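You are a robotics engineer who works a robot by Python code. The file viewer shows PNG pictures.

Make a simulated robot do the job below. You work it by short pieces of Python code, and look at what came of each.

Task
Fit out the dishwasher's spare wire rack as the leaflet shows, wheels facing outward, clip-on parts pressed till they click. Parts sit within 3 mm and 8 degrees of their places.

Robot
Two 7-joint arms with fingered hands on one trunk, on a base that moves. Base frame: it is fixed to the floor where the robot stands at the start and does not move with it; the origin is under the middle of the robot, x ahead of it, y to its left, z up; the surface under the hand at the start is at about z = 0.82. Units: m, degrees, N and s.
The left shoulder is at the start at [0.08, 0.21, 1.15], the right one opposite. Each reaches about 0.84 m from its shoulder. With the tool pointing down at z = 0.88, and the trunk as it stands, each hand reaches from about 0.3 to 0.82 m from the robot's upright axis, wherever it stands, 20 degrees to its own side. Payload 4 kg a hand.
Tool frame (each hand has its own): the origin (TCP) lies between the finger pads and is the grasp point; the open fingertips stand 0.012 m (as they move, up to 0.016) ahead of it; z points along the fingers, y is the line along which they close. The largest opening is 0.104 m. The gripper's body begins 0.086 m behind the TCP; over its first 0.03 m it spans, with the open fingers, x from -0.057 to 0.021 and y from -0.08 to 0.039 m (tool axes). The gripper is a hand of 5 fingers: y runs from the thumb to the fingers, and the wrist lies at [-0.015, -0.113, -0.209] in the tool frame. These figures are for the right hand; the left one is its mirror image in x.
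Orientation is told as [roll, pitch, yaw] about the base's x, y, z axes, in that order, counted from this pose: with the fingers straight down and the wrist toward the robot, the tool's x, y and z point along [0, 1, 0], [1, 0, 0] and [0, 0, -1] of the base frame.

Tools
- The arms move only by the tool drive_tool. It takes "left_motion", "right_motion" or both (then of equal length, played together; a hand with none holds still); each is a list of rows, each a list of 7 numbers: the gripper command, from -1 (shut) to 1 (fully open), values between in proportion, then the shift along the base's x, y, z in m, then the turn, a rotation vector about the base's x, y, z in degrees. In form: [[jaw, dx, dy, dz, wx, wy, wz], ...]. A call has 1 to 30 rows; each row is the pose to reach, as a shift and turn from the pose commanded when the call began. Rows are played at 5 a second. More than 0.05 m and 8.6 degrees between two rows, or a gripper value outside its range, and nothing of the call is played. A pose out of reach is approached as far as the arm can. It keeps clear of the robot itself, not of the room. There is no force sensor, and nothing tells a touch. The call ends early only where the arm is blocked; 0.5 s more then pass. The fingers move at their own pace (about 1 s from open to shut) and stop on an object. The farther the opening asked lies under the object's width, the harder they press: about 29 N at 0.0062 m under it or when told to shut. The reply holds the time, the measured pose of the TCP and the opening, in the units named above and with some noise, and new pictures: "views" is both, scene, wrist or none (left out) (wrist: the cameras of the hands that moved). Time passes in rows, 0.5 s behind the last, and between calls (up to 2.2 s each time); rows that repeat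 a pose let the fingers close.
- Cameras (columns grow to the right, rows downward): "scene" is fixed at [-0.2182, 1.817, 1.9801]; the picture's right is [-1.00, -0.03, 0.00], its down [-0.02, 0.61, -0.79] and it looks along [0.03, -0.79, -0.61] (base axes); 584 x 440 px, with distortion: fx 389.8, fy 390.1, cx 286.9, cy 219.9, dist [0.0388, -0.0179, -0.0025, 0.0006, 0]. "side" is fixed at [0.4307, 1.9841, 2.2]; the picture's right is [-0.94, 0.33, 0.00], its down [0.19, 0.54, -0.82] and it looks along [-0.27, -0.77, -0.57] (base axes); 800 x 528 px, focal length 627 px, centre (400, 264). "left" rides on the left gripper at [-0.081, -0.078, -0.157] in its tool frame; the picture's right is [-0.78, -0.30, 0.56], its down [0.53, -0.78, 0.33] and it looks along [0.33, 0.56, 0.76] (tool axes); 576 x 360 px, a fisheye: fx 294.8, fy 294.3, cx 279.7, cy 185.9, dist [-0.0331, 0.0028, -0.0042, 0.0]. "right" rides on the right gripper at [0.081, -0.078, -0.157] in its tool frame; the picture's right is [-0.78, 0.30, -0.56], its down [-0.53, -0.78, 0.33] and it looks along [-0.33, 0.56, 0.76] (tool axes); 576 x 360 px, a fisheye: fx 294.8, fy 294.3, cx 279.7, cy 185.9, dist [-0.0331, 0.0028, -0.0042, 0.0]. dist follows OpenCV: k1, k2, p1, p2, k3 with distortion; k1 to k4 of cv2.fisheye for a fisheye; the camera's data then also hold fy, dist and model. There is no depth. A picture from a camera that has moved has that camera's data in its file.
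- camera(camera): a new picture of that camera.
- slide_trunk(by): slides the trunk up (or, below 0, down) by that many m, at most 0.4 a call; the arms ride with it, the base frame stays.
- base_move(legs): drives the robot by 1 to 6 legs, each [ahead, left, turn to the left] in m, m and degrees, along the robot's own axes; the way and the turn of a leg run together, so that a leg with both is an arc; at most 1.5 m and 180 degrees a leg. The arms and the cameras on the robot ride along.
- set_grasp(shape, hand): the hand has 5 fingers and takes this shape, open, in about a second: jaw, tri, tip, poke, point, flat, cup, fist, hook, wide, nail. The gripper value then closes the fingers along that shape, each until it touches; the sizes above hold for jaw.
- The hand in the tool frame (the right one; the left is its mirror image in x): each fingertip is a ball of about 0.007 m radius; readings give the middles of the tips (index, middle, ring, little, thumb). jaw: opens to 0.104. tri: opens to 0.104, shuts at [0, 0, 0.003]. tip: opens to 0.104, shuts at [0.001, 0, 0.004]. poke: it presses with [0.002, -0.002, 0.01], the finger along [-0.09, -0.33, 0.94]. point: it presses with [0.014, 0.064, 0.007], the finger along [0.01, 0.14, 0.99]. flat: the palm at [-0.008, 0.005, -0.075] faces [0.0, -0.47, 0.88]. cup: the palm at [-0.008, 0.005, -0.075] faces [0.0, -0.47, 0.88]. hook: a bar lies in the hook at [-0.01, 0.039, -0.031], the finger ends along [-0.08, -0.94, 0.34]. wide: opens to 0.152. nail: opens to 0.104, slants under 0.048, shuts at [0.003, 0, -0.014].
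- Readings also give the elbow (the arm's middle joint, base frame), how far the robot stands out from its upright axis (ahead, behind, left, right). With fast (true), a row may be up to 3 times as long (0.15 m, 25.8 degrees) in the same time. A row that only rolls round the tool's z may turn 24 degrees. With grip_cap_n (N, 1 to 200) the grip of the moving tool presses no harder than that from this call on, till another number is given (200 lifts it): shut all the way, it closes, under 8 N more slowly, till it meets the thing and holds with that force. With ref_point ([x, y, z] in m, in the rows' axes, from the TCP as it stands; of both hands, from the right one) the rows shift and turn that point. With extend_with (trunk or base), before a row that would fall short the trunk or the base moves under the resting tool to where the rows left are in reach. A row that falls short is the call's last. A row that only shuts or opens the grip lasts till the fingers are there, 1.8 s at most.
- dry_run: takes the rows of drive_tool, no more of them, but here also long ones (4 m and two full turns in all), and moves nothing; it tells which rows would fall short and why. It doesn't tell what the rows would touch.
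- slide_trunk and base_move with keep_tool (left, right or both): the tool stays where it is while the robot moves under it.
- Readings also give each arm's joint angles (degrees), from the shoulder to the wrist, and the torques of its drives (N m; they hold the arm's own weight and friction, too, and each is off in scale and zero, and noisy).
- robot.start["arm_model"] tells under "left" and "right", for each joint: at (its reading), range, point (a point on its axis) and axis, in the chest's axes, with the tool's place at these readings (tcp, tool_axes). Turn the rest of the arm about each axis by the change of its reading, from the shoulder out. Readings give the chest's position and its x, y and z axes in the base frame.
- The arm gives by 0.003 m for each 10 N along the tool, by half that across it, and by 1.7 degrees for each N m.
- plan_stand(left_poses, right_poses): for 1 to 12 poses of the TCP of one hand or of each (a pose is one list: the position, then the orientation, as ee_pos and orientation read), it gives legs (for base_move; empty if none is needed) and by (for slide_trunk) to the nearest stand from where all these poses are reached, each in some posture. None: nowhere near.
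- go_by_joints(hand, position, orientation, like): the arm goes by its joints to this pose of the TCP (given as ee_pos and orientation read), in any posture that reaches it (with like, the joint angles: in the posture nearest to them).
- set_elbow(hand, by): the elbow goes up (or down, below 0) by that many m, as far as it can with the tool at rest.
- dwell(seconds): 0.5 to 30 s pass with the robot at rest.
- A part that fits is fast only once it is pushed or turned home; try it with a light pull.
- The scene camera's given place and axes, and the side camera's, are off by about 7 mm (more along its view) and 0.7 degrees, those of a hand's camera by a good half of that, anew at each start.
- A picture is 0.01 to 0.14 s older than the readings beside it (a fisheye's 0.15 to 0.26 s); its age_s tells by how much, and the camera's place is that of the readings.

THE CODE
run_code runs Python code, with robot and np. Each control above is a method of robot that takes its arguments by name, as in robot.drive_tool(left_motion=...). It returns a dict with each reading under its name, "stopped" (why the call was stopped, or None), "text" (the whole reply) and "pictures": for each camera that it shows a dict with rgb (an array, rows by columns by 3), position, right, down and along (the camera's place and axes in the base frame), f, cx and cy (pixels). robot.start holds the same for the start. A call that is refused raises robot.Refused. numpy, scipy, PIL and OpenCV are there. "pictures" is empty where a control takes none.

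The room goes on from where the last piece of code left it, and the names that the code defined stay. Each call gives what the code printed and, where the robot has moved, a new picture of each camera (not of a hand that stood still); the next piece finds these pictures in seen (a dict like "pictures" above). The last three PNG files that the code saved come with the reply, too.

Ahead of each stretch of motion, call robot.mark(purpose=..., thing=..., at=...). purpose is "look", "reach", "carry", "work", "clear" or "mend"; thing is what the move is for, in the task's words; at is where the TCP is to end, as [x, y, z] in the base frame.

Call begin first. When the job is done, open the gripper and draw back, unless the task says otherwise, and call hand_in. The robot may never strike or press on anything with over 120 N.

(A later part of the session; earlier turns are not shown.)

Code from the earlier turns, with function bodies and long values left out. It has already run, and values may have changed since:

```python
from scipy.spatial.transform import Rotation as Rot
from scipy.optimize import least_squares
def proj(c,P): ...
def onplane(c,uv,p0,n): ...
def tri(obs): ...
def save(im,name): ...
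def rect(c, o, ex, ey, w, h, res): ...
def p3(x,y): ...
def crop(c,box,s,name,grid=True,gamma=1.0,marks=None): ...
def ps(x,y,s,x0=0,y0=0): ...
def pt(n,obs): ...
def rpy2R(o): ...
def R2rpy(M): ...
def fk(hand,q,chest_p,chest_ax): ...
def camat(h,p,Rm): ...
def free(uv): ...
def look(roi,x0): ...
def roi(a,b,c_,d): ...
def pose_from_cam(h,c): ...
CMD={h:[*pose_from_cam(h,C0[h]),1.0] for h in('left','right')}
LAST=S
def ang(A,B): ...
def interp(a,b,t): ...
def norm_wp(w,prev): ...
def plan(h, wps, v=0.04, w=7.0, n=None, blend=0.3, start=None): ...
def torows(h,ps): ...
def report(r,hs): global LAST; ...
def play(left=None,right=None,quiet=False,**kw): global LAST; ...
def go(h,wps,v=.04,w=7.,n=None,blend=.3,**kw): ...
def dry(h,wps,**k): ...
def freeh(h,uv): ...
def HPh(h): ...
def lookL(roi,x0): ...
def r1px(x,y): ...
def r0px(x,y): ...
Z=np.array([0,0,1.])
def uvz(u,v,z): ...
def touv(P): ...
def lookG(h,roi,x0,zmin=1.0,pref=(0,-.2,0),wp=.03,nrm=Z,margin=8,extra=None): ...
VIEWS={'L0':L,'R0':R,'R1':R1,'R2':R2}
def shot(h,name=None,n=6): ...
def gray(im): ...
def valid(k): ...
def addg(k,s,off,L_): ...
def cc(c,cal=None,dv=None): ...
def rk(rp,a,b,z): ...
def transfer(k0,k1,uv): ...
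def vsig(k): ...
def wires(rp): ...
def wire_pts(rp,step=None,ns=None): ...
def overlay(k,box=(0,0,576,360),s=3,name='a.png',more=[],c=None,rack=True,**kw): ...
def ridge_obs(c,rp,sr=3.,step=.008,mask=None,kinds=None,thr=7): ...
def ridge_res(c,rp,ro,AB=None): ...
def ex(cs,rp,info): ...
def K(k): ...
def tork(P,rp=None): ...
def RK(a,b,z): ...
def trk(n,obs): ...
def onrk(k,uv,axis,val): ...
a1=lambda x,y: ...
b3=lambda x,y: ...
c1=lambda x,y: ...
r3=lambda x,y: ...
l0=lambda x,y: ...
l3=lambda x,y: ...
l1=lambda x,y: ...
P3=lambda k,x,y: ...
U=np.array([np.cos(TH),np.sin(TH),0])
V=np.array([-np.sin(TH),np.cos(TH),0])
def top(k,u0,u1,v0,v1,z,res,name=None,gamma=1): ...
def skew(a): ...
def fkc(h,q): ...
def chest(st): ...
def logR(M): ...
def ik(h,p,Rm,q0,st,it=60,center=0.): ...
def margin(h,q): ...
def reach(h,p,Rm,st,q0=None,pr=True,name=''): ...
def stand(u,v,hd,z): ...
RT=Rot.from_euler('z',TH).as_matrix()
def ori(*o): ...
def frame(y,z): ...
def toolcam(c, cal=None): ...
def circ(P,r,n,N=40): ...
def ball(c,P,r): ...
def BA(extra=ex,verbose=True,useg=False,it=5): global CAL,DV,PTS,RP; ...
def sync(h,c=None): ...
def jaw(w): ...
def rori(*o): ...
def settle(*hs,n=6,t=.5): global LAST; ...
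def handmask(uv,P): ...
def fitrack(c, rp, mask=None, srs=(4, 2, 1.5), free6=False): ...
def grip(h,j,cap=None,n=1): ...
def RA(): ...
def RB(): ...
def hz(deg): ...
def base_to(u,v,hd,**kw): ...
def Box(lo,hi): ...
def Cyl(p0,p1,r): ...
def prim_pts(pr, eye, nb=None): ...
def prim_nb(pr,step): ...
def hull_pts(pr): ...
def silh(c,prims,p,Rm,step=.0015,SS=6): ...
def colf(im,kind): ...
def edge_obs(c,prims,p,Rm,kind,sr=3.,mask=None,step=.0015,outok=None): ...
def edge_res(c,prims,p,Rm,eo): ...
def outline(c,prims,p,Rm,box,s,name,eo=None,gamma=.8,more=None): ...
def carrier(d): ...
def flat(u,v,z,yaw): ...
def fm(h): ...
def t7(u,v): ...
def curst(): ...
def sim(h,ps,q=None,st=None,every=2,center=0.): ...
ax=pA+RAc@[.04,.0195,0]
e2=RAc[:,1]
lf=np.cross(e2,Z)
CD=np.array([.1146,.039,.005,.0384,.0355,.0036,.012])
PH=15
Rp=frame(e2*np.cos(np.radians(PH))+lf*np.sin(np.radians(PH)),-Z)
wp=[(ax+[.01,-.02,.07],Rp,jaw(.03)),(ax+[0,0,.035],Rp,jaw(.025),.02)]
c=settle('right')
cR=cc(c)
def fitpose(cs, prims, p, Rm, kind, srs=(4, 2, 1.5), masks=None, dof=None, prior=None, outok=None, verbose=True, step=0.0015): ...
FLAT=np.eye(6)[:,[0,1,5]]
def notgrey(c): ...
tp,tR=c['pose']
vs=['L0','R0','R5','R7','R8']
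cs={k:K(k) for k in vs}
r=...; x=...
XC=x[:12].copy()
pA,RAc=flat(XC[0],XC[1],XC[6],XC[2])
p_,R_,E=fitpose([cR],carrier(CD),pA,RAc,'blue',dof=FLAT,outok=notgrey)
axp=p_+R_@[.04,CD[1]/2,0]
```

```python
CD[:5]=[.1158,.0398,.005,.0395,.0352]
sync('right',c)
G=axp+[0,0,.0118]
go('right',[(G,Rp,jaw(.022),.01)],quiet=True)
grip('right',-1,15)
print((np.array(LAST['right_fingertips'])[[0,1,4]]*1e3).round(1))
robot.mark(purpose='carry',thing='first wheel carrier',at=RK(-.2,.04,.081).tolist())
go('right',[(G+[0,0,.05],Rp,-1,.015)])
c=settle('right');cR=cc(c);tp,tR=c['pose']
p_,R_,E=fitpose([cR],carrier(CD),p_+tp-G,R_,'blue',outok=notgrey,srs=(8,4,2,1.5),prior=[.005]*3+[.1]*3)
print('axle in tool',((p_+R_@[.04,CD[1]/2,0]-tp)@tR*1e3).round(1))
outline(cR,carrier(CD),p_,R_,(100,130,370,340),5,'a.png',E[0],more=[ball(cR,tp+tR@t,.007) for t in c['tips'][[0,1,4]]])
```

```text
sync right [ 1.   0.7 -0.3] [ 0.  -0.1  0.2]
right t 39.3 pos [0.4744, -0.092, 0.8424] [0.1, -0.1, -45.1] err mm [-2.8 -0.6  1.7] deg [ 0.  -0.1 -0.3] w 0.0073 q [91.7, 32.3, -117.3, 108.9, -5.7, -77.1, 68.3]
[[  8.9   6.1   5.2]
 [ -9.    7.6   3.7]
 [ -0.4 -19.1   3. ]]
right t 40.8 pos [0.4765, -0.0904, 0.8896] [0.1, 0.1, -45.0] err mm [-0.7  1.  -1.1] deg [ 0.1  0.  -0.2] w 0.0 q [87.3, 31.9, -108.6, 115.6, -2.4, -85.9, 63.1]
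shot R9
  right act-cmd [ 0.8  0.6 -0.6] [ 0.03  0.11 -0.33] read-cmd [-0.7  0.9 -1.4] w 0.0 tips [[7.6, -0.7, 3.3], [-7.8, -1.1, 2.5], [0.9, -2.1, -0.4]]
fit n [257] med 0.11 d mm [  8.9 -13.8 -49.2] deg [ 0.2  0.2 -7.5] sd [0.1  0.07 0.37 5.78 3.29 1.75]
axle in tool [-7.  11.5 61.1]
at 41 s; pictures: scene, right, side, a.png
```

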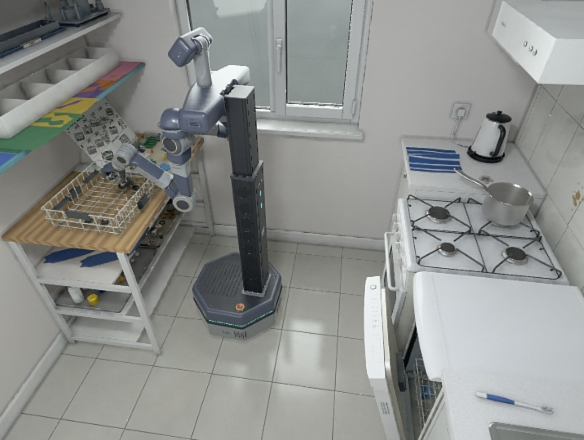

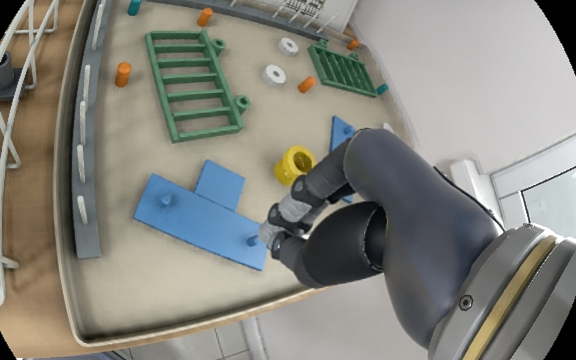

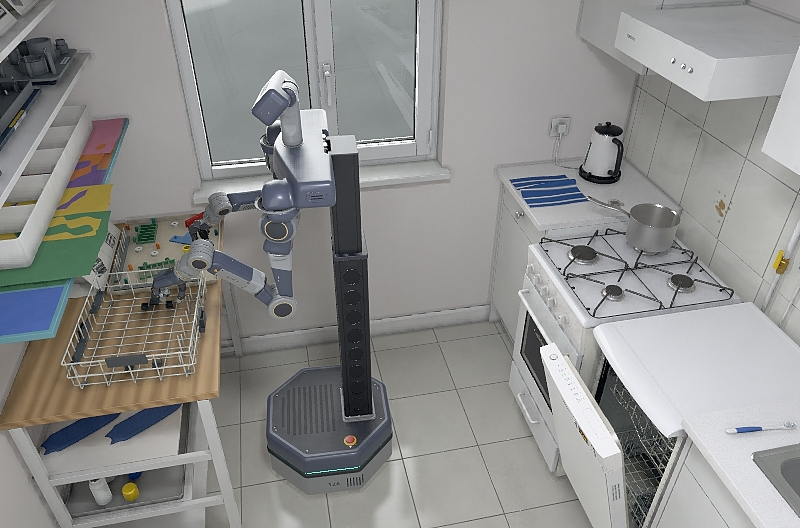

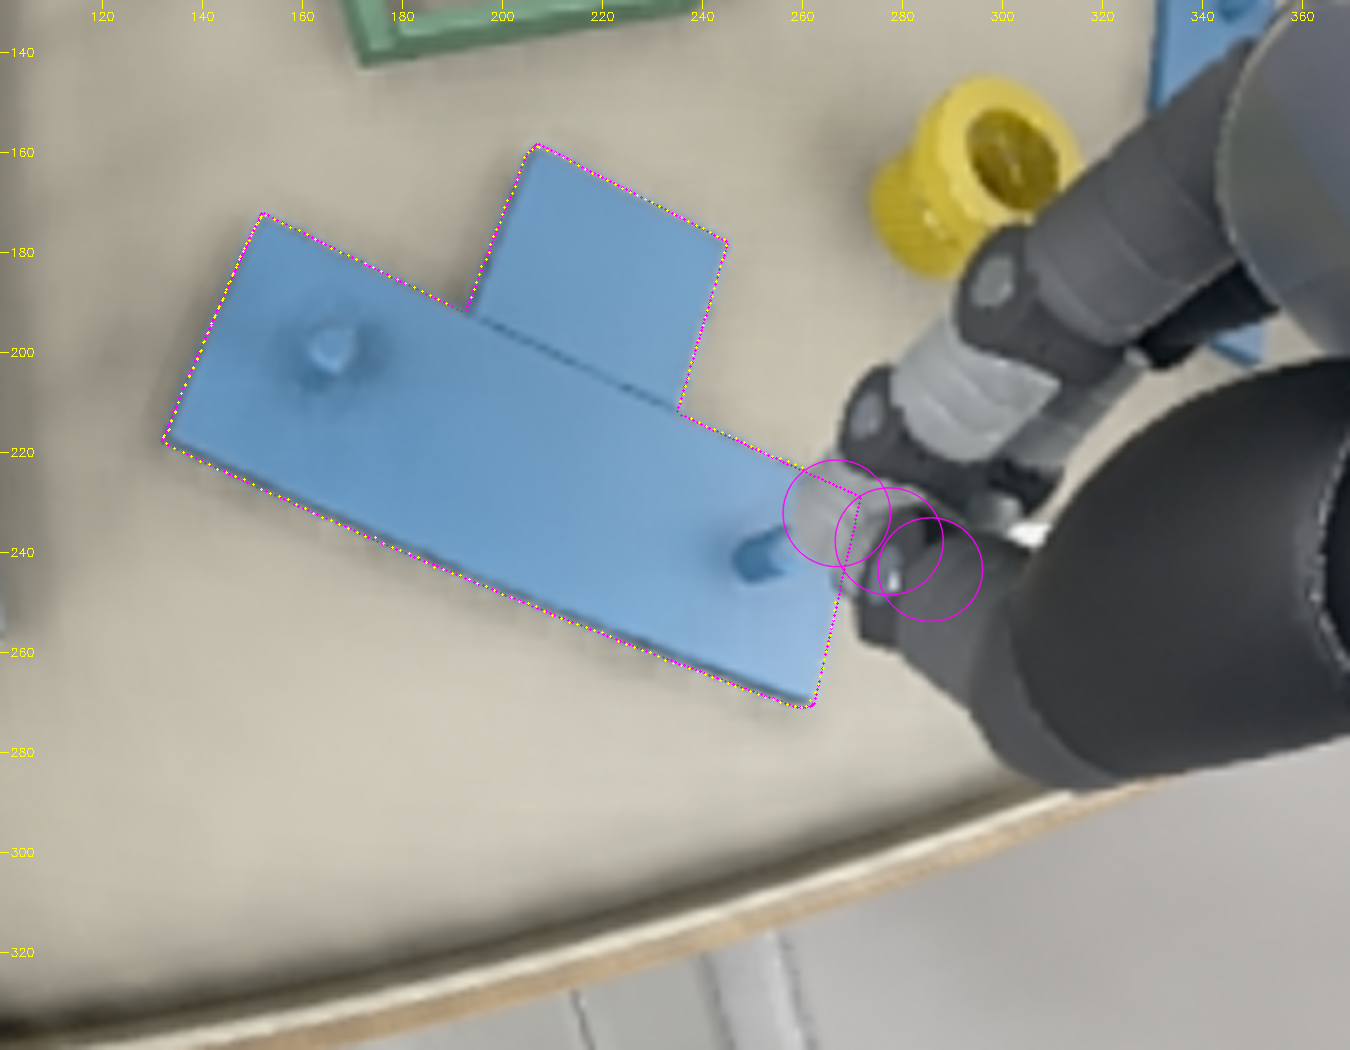

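```python
pA,RAc=p_,R_
tc=toolcam('R6')
def onx(uv,x,c=None): return (onplane(c or tc,uv,[x,0,0],[1,0,0])*1e3).round(1)
print('open: nail mid',onx((245,333),-.0006),'ends',onx((237,331),.0045),onx((253,335),-.0055),'IP pin',onx((254.3,307),.009),'tip',VIEWS['R6']['tips'][4])
print('index PIP',onx((311.5,149),.017),'DIP',onx((293,155),.016))
c8=VIEWS['R8']
print('w24: IP',onx(ps(694,693,5,130,130),.010),'DIP',onx(ps(757,280,5,130,130),.0165),'PIP',onx(ps(866,157,5,130,130),.0175),c8['tips'][[0,4]])
print('shut: IP',onx(ps(893,572,5,100,130),.010),'DIP',onx(ps(868,415,5,100,130),.0155),'PIP',onx(ps(991,280,5,100,130),.017))
a=shot('left');ca=cc(a);uv=proj(ca,tp);print(uv)
x0,y0=int(uv[0]),int(uv[1]);crop(ca,(max(x0-60,0),max(y0-60,0),min(x0+40,576),y0+50),9,'a.png',gamma=.7)
crop(cc('L5'),(260,240,330,320),12,'b.png',gamma=.6)
```

```text
open: nail mid [ -0.6 -67.1  -0.3] ends [  4.5 -67.7  -0. ] [ -5.5 -66.5  -1.2] IP pin [  9.  -53.6 -18.6] tip [-0.0006 -0.0587  0.0017]
index PIP [ 17.   44.6 -36. ] DIP [ 16.   54.8 -10.3]
w24: IP [ 10.  -31.  -20.5] DIP [ 16.5  26.1 -11.2] PIP [ 17.5  36.5 -31.1] [[ 0.0087  0.0198  0.0036]
 [ 0.0007 -0.0202  0.0027]]
shut: IP [ 10.  -16.  -21.9] DIP [ 15.5   5.  -12.6] PIP [ 17.   15.7 -34.4]
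shot L10
[548.58155956  16.88905244]
at 41 s; pictures: a.png, b.png
```

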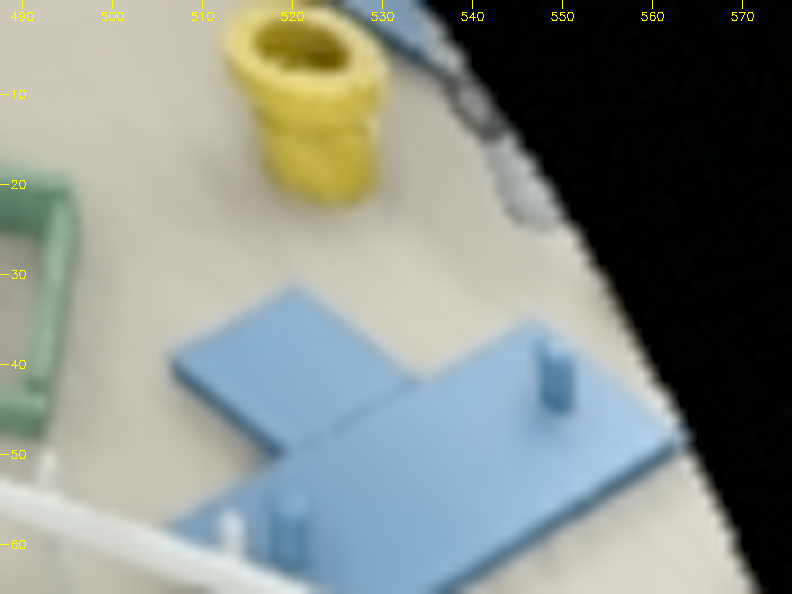

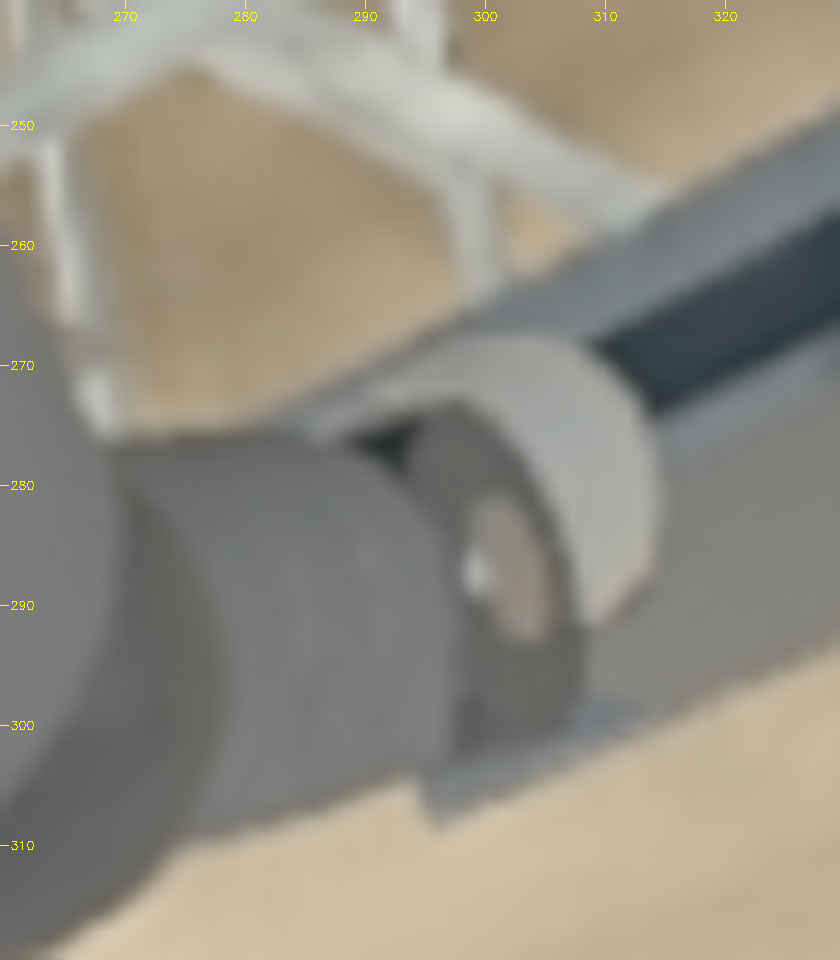

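```python
robot.mark(purpose='mend',thing='first wheel carrier (pinch missed): nail pinch on its edges',at=(pA+RAc@[.036,.02,0]).tolist())
r=robot.set_grasp(shape='nail',hand='right');print(r['right_fingertips'],r['right_grip_width']);LAST=r
CMD['right'][2]=1;sync('right',c)
e2=RAc[:,1];Rp=frame(e2,-Z);gp=pA+RAc@[.036,CD[1]/2,0]
go('right',[(gp+[0,0,.03],Rp,jaw(.049),.015)],n=5)
c=settle('right');cR=cc(c);tp,tR=c['pose']
p_,R_,E=fitpose([cR],carrier(CD),pA,RAc,'blue',dof=FLAT,outok=notgrey)
print('grasp point in tool',((p_+R_@[.036,CD[1]/2,0]-tp)@tR*1e3).round(1),c['tips'])
outline(cR,carrier(CD),p_,R_,(100,130,370,340),5,'a.png',E[0],more=[ball(cR,tp+tR@t,.007) for t in c['tips'][[0,1,4]]]+[circ(p_+R_@[s*.04,.02,h],.0036,Z) for s in(-1,1) for h in(0,.0135)])
```

```text
[[0.0002, 0.0585, 0.0014], [-0.0092, -0.0043, -0.0465], [-0.025, -0.006, -0.0583], [-0.0368, -0.0068, -0.065], [-0.0006, -0.0554, 0.002]] 0.0982
sync right [ 0.8  0.6 -0.6] [ 0.03  0.11 -0.33]
right t 43.7 pos [0.4824, -0.1008, 0.8598] [0.2, 0.1, -37.0] err mm [-1.1 -0.   0.9] deg [ 0.2 -0.   0.3] w 0.0515 q [91.7, 36.2, -113.9, 111.1, 1.6, -73.3, 59.2]
shot R10
  right act-cmd [-1.2  1.4  1.3] [ 0.11 -0.06 -0.02] read-cmd [-1.2  0.1  1. ] w 0.0495 tips [[1.1, 31.3, -12.7], [-8.5, -3.9, -47.1], [1.0, -31.7, -14.2]]
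fit n [260] med 0.12 d mm [-0.5  0.3  0. ] deg [ 0.   0.  -0.1] sd [0.04 0.05 0.87]
grasp point in tool [-0.5  1.1 31.3] [[ 0.0011  0.0313 -0.0127]
 [-0.0085 -0.0039 -0.0471]
 [-0.0257 -0.0071 -0.0554]
 [-0.0359 -0.0075 -0.0626]
 [ 0.001  -0.0317 -0.0142]]
at 44 s; pictures: scene, right, side, a.png
```

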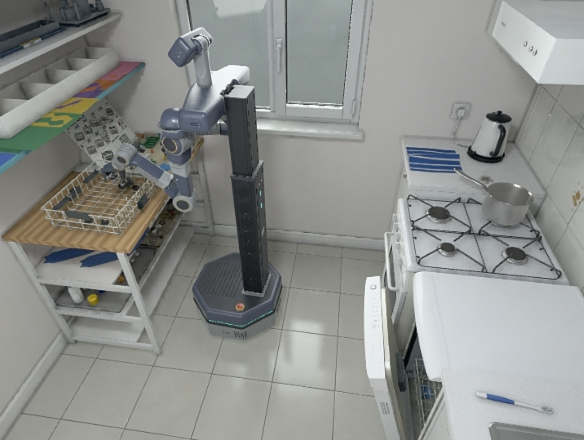

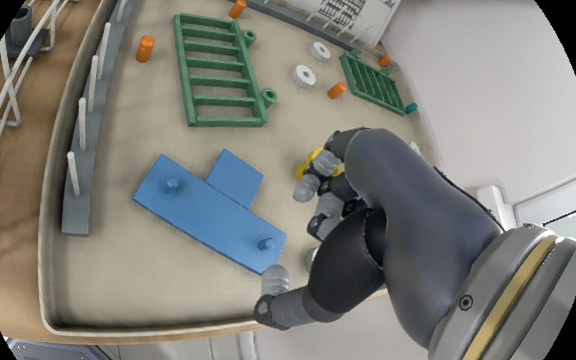

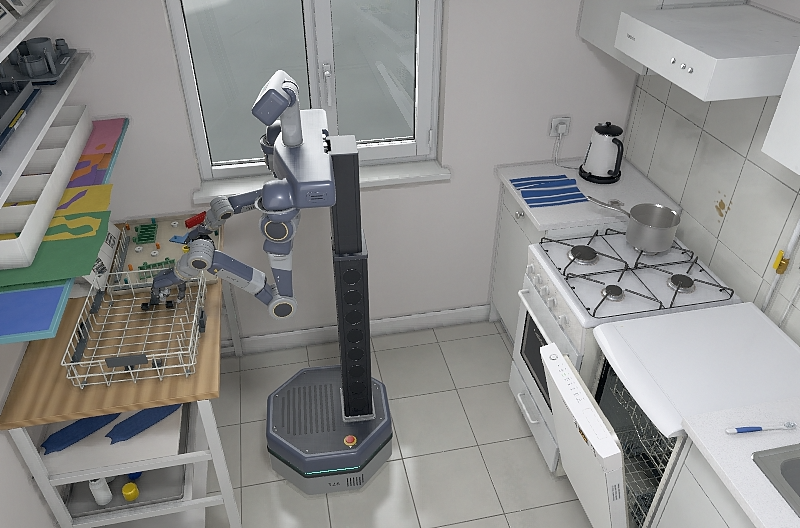

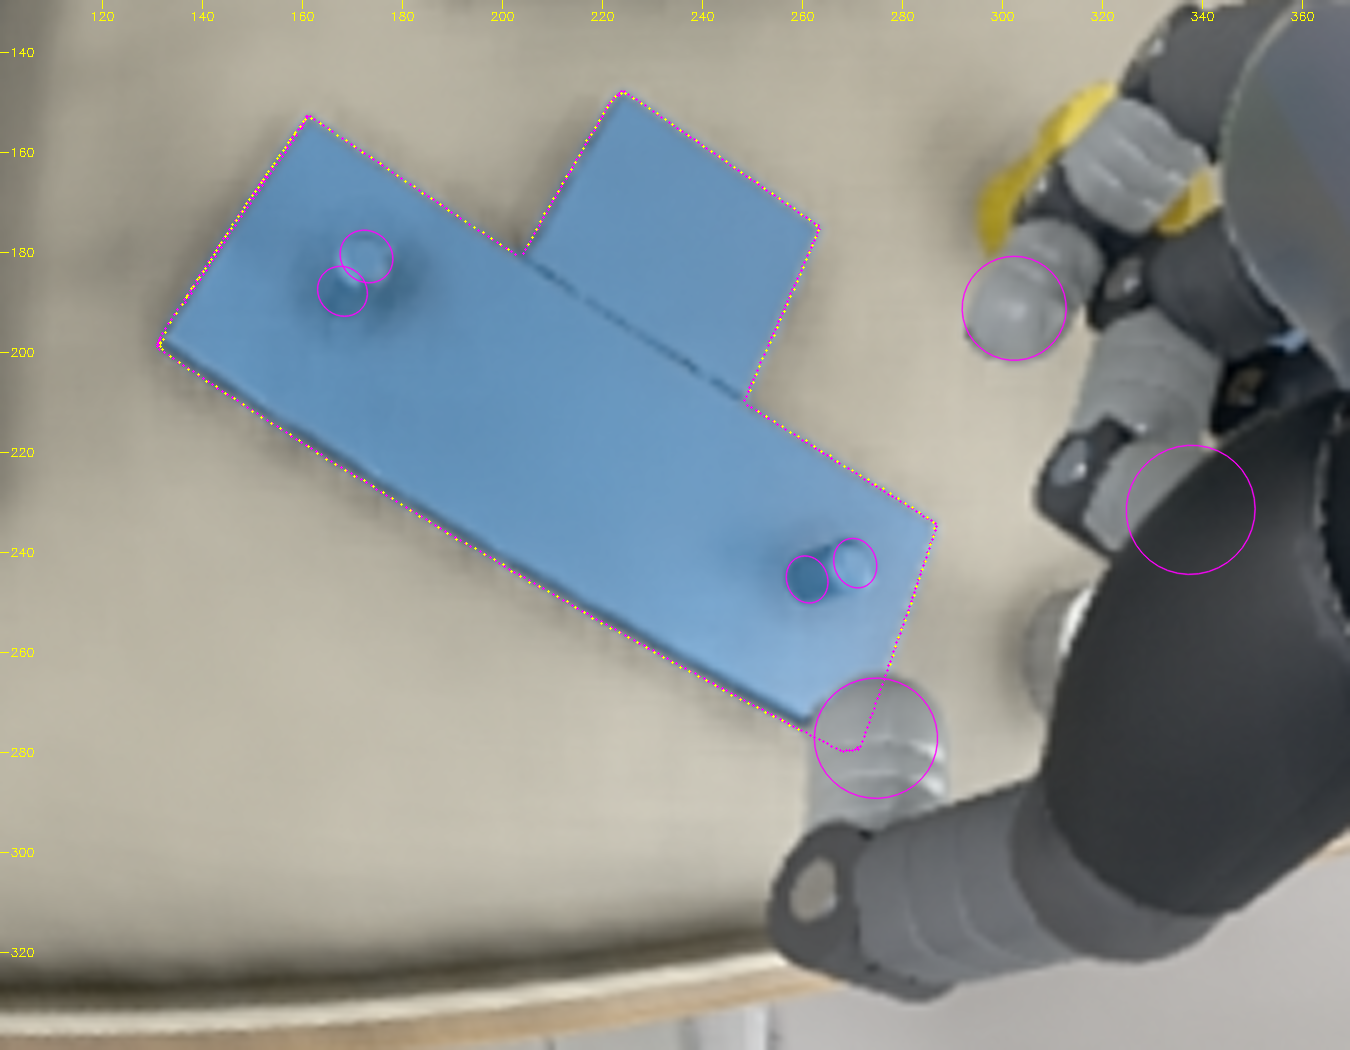

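```python
pA,RAc=p_,R_
print('IP',onx(ps(815,890,5,100,130),.0105),'knuckle edge',onx(ps(768,910,5,100,130),.0105),onx(ps(830,972,5,100,130),.0105),'DIP',onx(ps(1052,188,5,100,130),.009),'PIP',onx(ps(1155,45,5,100,130),.012),'mid DIP',onx(ps(1072,467,5,100,130),-.001))
print('gp',touv(pA+RAc@[.036,.02,0]),np.degrees(np.arctan2(e2@V,e2@U)))
ims=[]
for k in('R10','R7','L0'):
    ims.append(top(k if k=='L0' else cc(k),.415,.46,-.14,.11,.842,.00016))
save(np.vstack(ims),'a.png')
ims=[]
for k in('R10','R0','L0','L7'):
    ims.append(top(k if k[1:]=='0' else cc(k),.55,.75,.055,.115,.842,.00016))
save(np.hstack(ims),'b.png')
for k in('R10','R7','L0','R0','L7'):print(k,touv(cc(k)['position']).round(3))
```

```text
IP [ 10.5 -54.4 -29.9] knuckle edge [ 10.5 -56.8 -22.1] [ 10.5 -62.7 -37.8] DIP [  9.   39.9 -26.8] PIP [ 12.   51.9 -46.4] mid DIP [ -1.    1.1 -33.8]
gp [ 0.49100709 -0.04764958  0.8289155 ] -31.06711439581624
R10 [0.462 0.063 1.016]
R7 [ 0.497 -0.105  1.11 ]
L0 [0.492 0.048 1.239]
R0 [ 0.434 -0.174  1.252]
L7 [0.386 0.275 1.063]
at 44 s; pictures: a.png, b.png
```

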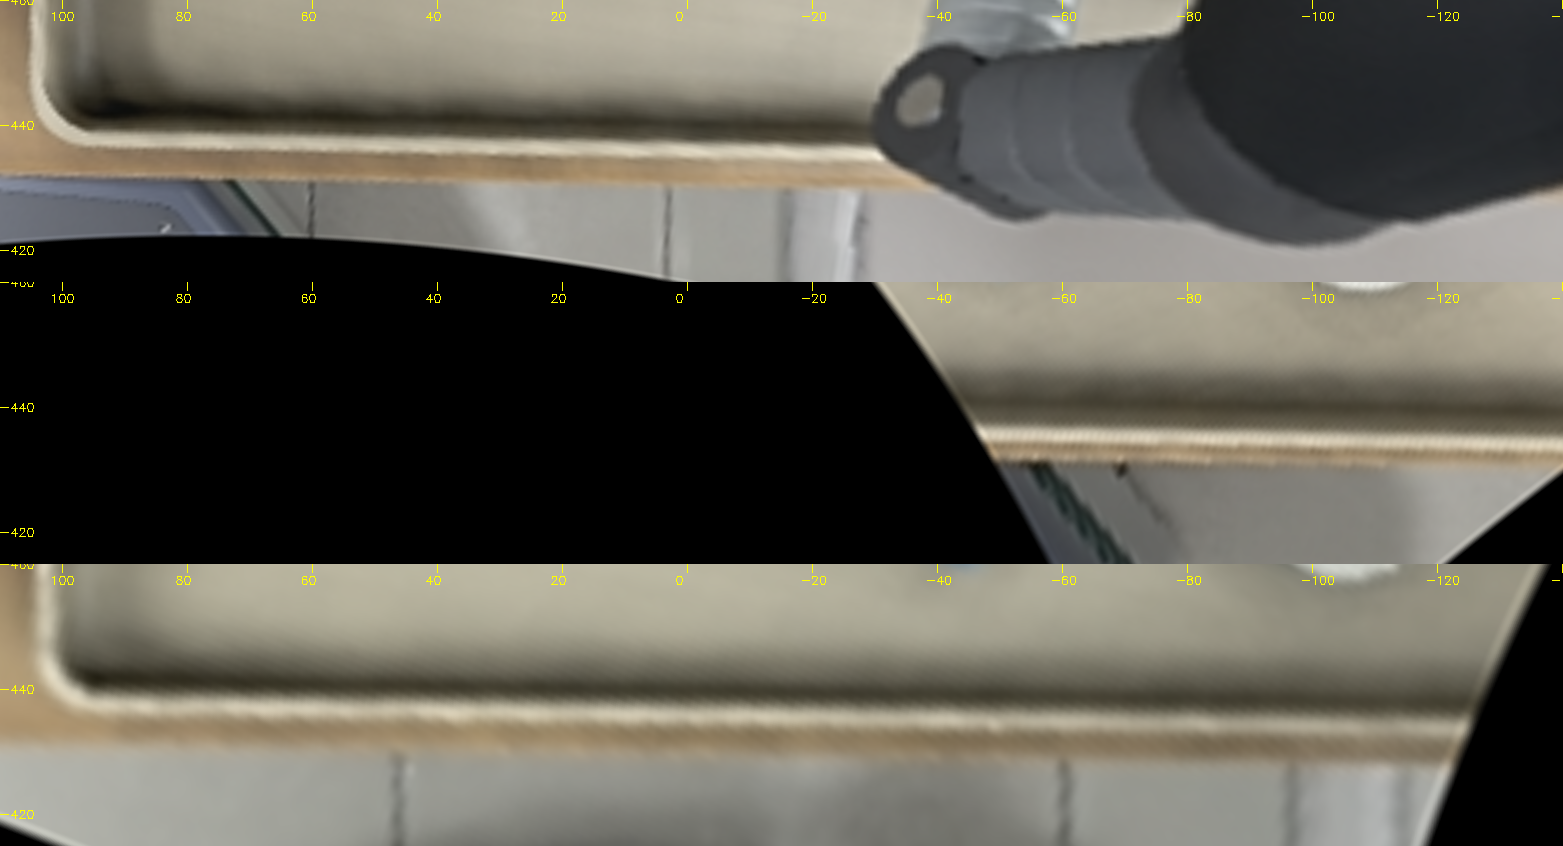

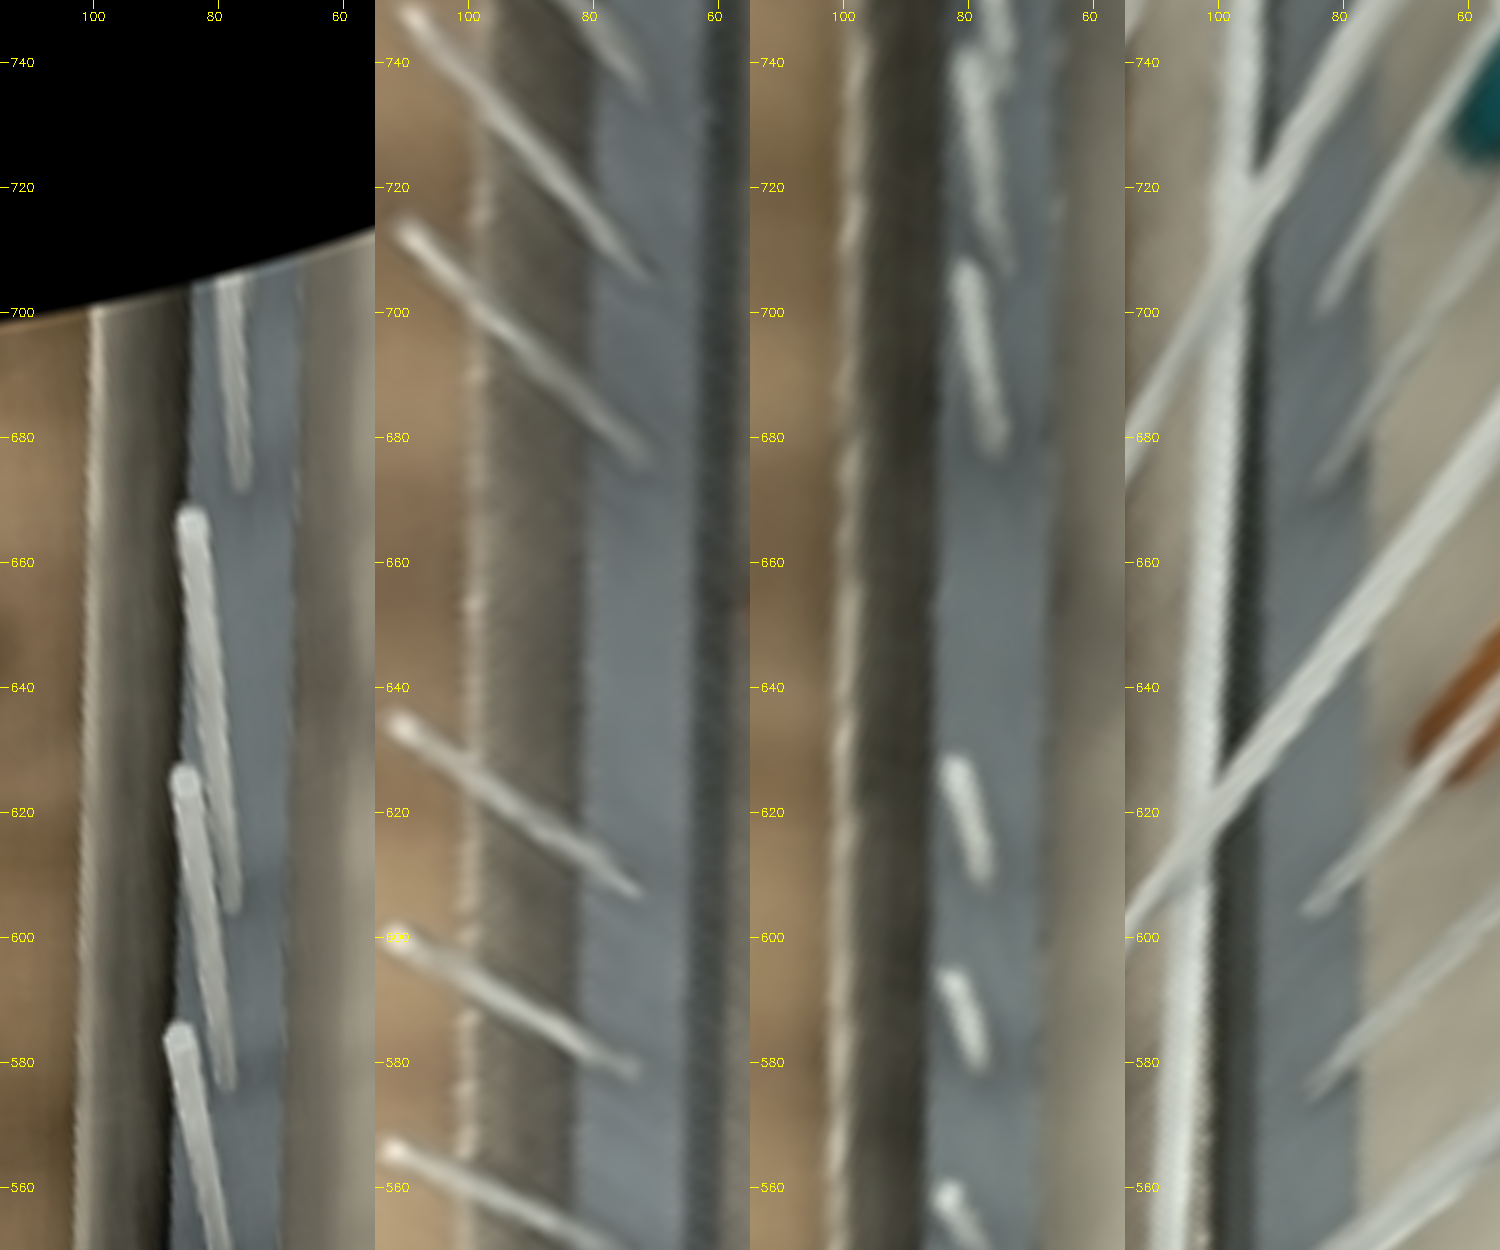

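```python
sync('right',c);gp=pA+RAc@[.036,CD[1]/2,0];Rp=frame(RAc[:,1],-Z)
G=gp-Rp[:,0]*.001;G[2]=.8207
go('right',[(G+[0,0,.008],Rp,None,.012),(G,Rp,None,.004)],quiet=True)
c2=settle('right');cR=cc(c2);tp,tR=c2['pose'];print(c2['tq']-c['tq'],tp)
p_,R_,E=fitpose([cR],carrier(CD),pA,RAc,'blue',dof=np.eye(6)[:,[0,1,2,5]],outok=notgrey)
print('grasp point in tool',((p_+R_@[.036,CD[1]/2,0]-tp)@tR*1e3).round(1))
outline(cR,carrier(CD),p_,R_,(130,130,400,350),5,'a.png',E[0],more=[ball(cR,tp+tR@t,.007) for t in c2['tips'][[0,4]]])
```

```text
sync right [-1.2  1.4  1.3] [ 0.11 -0.06 -0.02]
shot R11
  right act-cmd [ 1.  -0.9 -1.5] [ 0.11 -0.05  0.21] read-cmd [ 0.  -0.6 -1.1] w 0.0483 tips [[1.1, 31.3, -12.7], [-8.5, -3.9, -47.1], [1.0, -31.7, -14.2]]
[ 0.26 -0.39 -0.76  0.03  0.27 -0.35 -0.04] [ 0.48333167 -0.10206394  0.81919205]
fit n [230] med 0.08 d mm [-0.6  0.1  0.4] deg [0.  0.  0.3] sd [0.04 0.06 0.09 0.74]
grasp point in tool [  0.9  -1.7 -10.2]
at 46 s; pictures: scene, right, side, a.png
```

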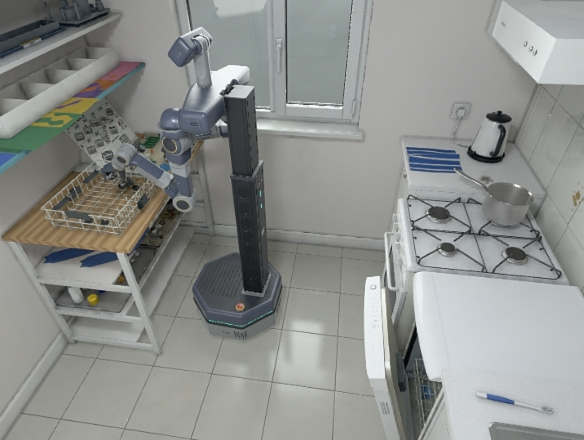

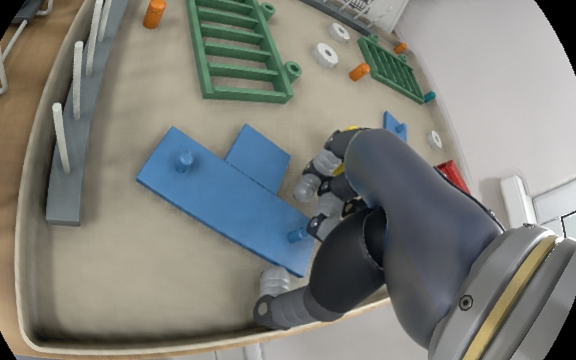

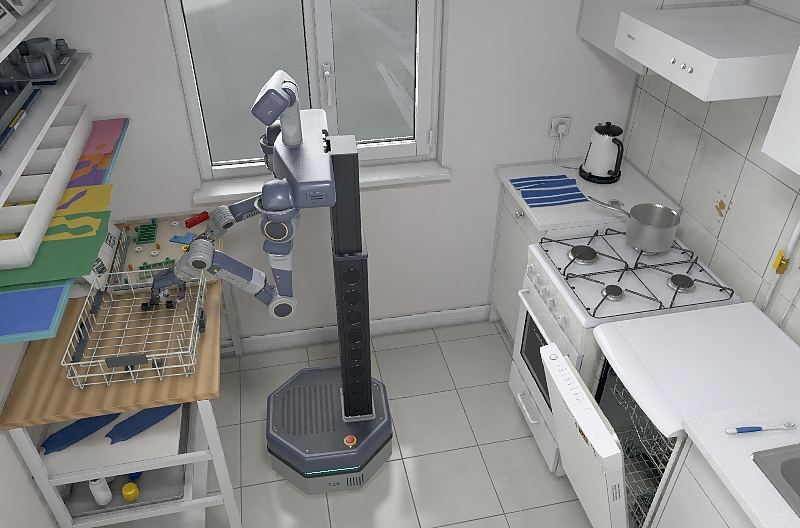

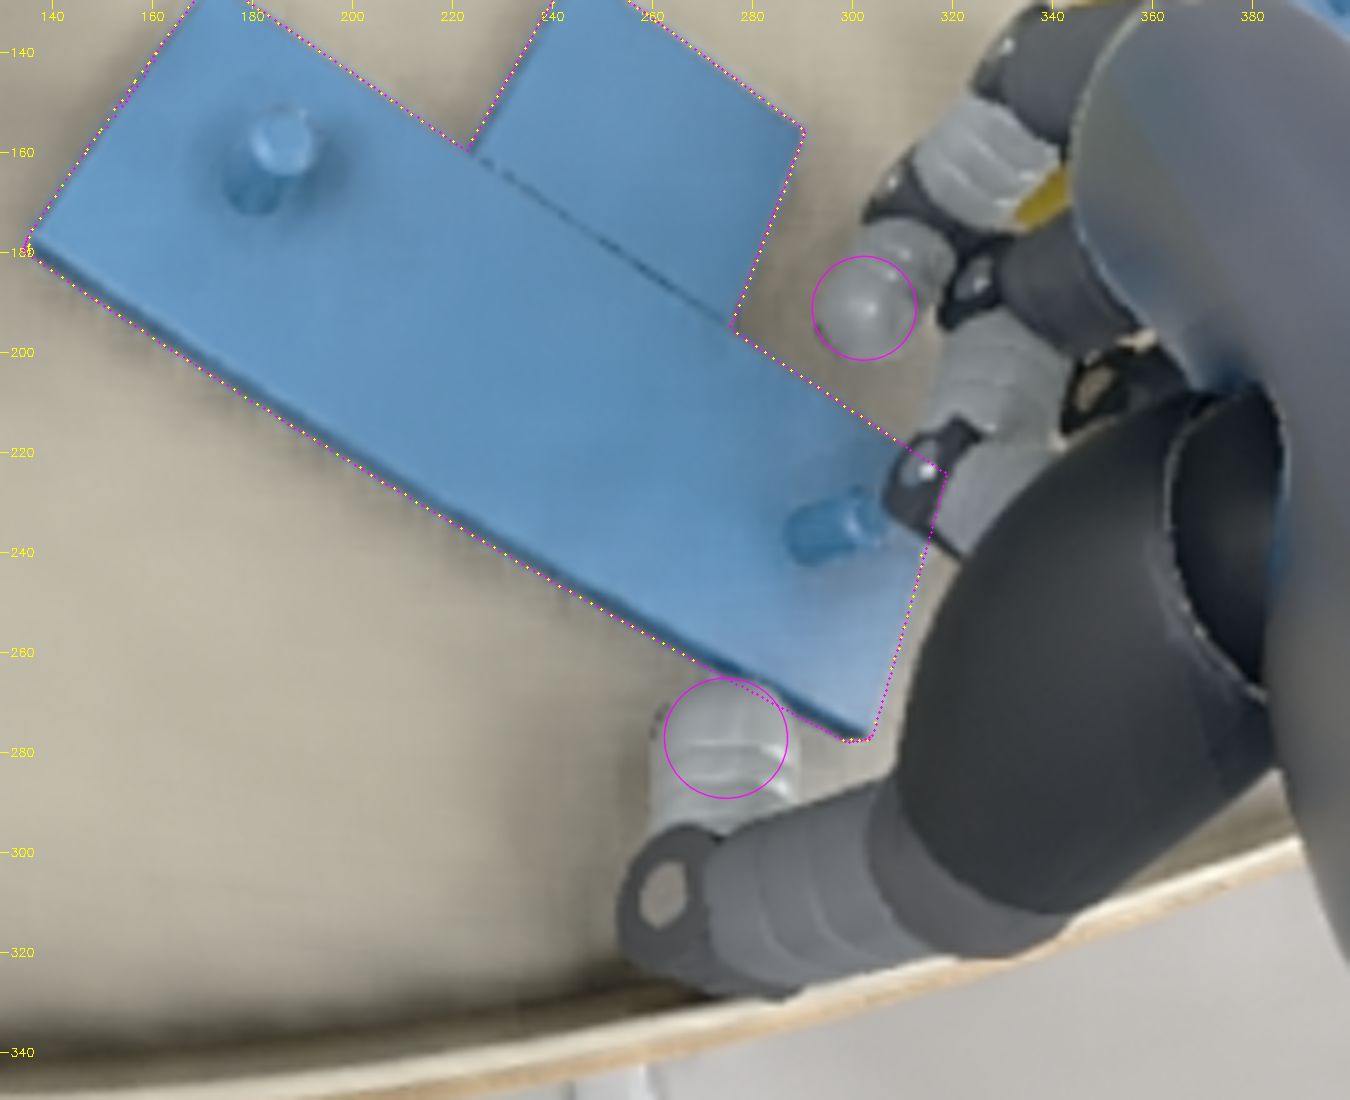

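```python
def dforce(h,tq1,tq0,q=None,point=None):
    # force on the tool from a change of torques (same posture)
    q=np.radians(LAST[h+'_joint angles'] if q is None else q);cp,C=chest(curst());t,T,P,AX=fkc(h,q)
    if point is not None:t=t+T@np.asarray(point)
    J=np.cross(AX,t-P);w=1/np.array([.4,.5,.3,.3,.12,.12,.08])
    F=np.linalg.lstsq(J*w[:,None],-(np.asarray(tq1)-tq0)*w,rcond=None)[0]
    return C@F
print(dforce('right',c2['tq'],c['tq']).round(1))
go('right',[(CMD['right'][0]+[0,0,-.0015]-Rp[:,1]*.001,Rp,None,.002)],quiet=True)
c3=settle('right');print(c3['tq']-c2['tq'],dforce('right',c3['tq'],c2['tq']).round(1),c3['pose'][0])
cR=cc(c3);tp,tR=c3['pose']
p_,R_,E=fitpose([cR],carrier(CD),pA,RAc,'blue',dof=np.eye(6)[:,[0,1,2,5]],outok=notgrey)
print('grasp point in tool',((p_+R_@[.036,CD[1]/2,0]-tp)@tR*1e3).round(1))
```

```text
[ 2.5 -1.  -0.4]
shot R12
  right act-cmd [-0.1 -0.1 -0.3] [0.15 0.13 0.08] read-cmd [-1.  -2.9  0.5] w 0.0483 tips [[1.1, 31.3, -12.7], [-8.5, -3.9, -47.1], [0.4, -32.7, -13.7]]
[ 0.04  0.63 -0.28 -0.72  0.34 -0.23 -0.05] [ 0.8 -0.   1.8] [ 0.48138983 -0.1007036   0.81888819]
fit n [227] med 0.09 d mm [-2.7  0.9  0.1] deg [0.  0.  0.4] sd [0.04 0.06 0.09 0.74]
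grasp point in tool [  0.3  -1.4 -10.1]
at 48 s; pictures: scene, side
```

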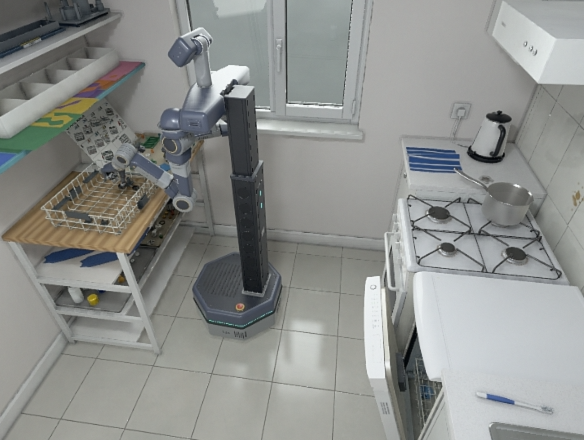

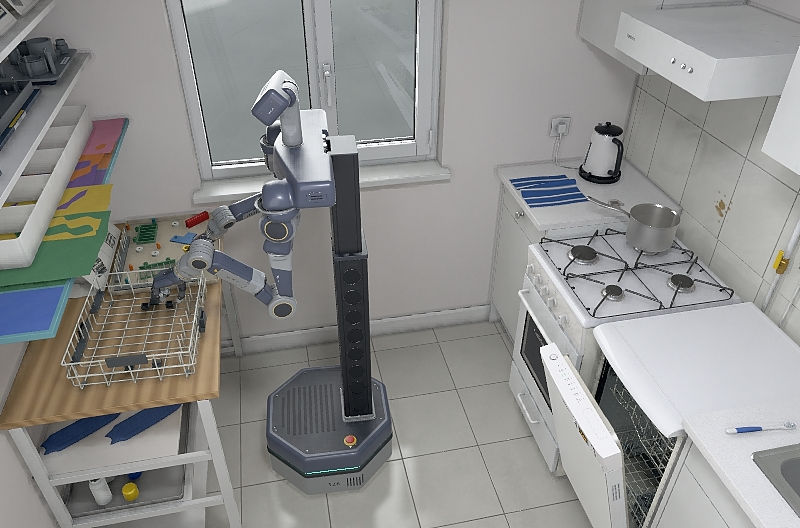

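```python
grip('right',-1,5);print((np.array(LAST['right_fingertips'])[[0,4]]*1e3).round(1))
robot.mark(purpose='carry',thing='first wheel carrier',at=RK(-.178,.036,.081).tolist())
pin=(tR.T@(p_-tp),tR.T@R_)
go('right',[(CMD['right'][0]+[0,0,.03],Rp,-1,.008)])
c=settle('right');ct=toolcam(c)
def inhand(c,prims,pin,kind,srs=(5,3,1.5),box=(110,100,400,350),name='a.png',prior=[.005]*3+[.1]*3,**k):
    ct=toolcam(c);p,Rm,E=fitpose([ct],prims,*pin,kind,srs=srs,prior=prior,**k)
    outline(ct,prims,p,Rm,box,5,name,E[0],more=[ball(ct,t,.007) for t in c['tips'][[0,1,4]]]);return p,Rm
pin=inhand(c,carrier(CD),pin,'blue',outok=notgrey)
print('grasp point in tool',((pin[0]+pin[1]@[.036,CD[1]/2,0])*1e3).round(1),pin[1].round(3))
```

```text
right t 48.2 pos [0.4797, -0.1024, 0.8189] [0.1, 0.0, -37.1] err mm [-1.8 -1.8 -0.3] deg [ 0.1 -0.1  0.3] w 0.0376 q [92.5, 37.0, -119.5, 104.7, -1.2, -66.2, 64.4]
[[  1.6  24.  -13.7]
 [  1.1 -26.3 -14.2]]
right t 49.7 pos [0.4811, -0.1022, 0.848] [0.1, 0.0, -37.1] err mm [-0.4 -1.6 -1.2] deg [ 0.1 -0.1  0.3] w 0.0347 q [91.2, 38.0, -115.7, 109.3, 1.7, -70.9, 61.9]
shot R13
  right act-cmd [ 1.4 -2.  -0.6] [0.02 0.07 0.14] read-cmd [-0.5 -1.6 -1.4] w 0.0347 tips [[1.2, 23.5, -14.1], [-8.8, -2.2, -56.9], [1.8, -25.5, -15.3]]
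fit n [204] med 0.10 d mm [-0.5  1.4 12.7] deg [  0.5 -16.7  -0. ] sd [0.17 0.09 0.29 3.17 5.52 2.57]
grasp point in tool [ 1.3  0.1 -7.6] [[-0.958  0.004  0.287]
 [ 0.007  1.     0.01 ]
 [-0.287  0.012 -0.958]]
at 50 s; pictures: scene, right, side, a.png
```

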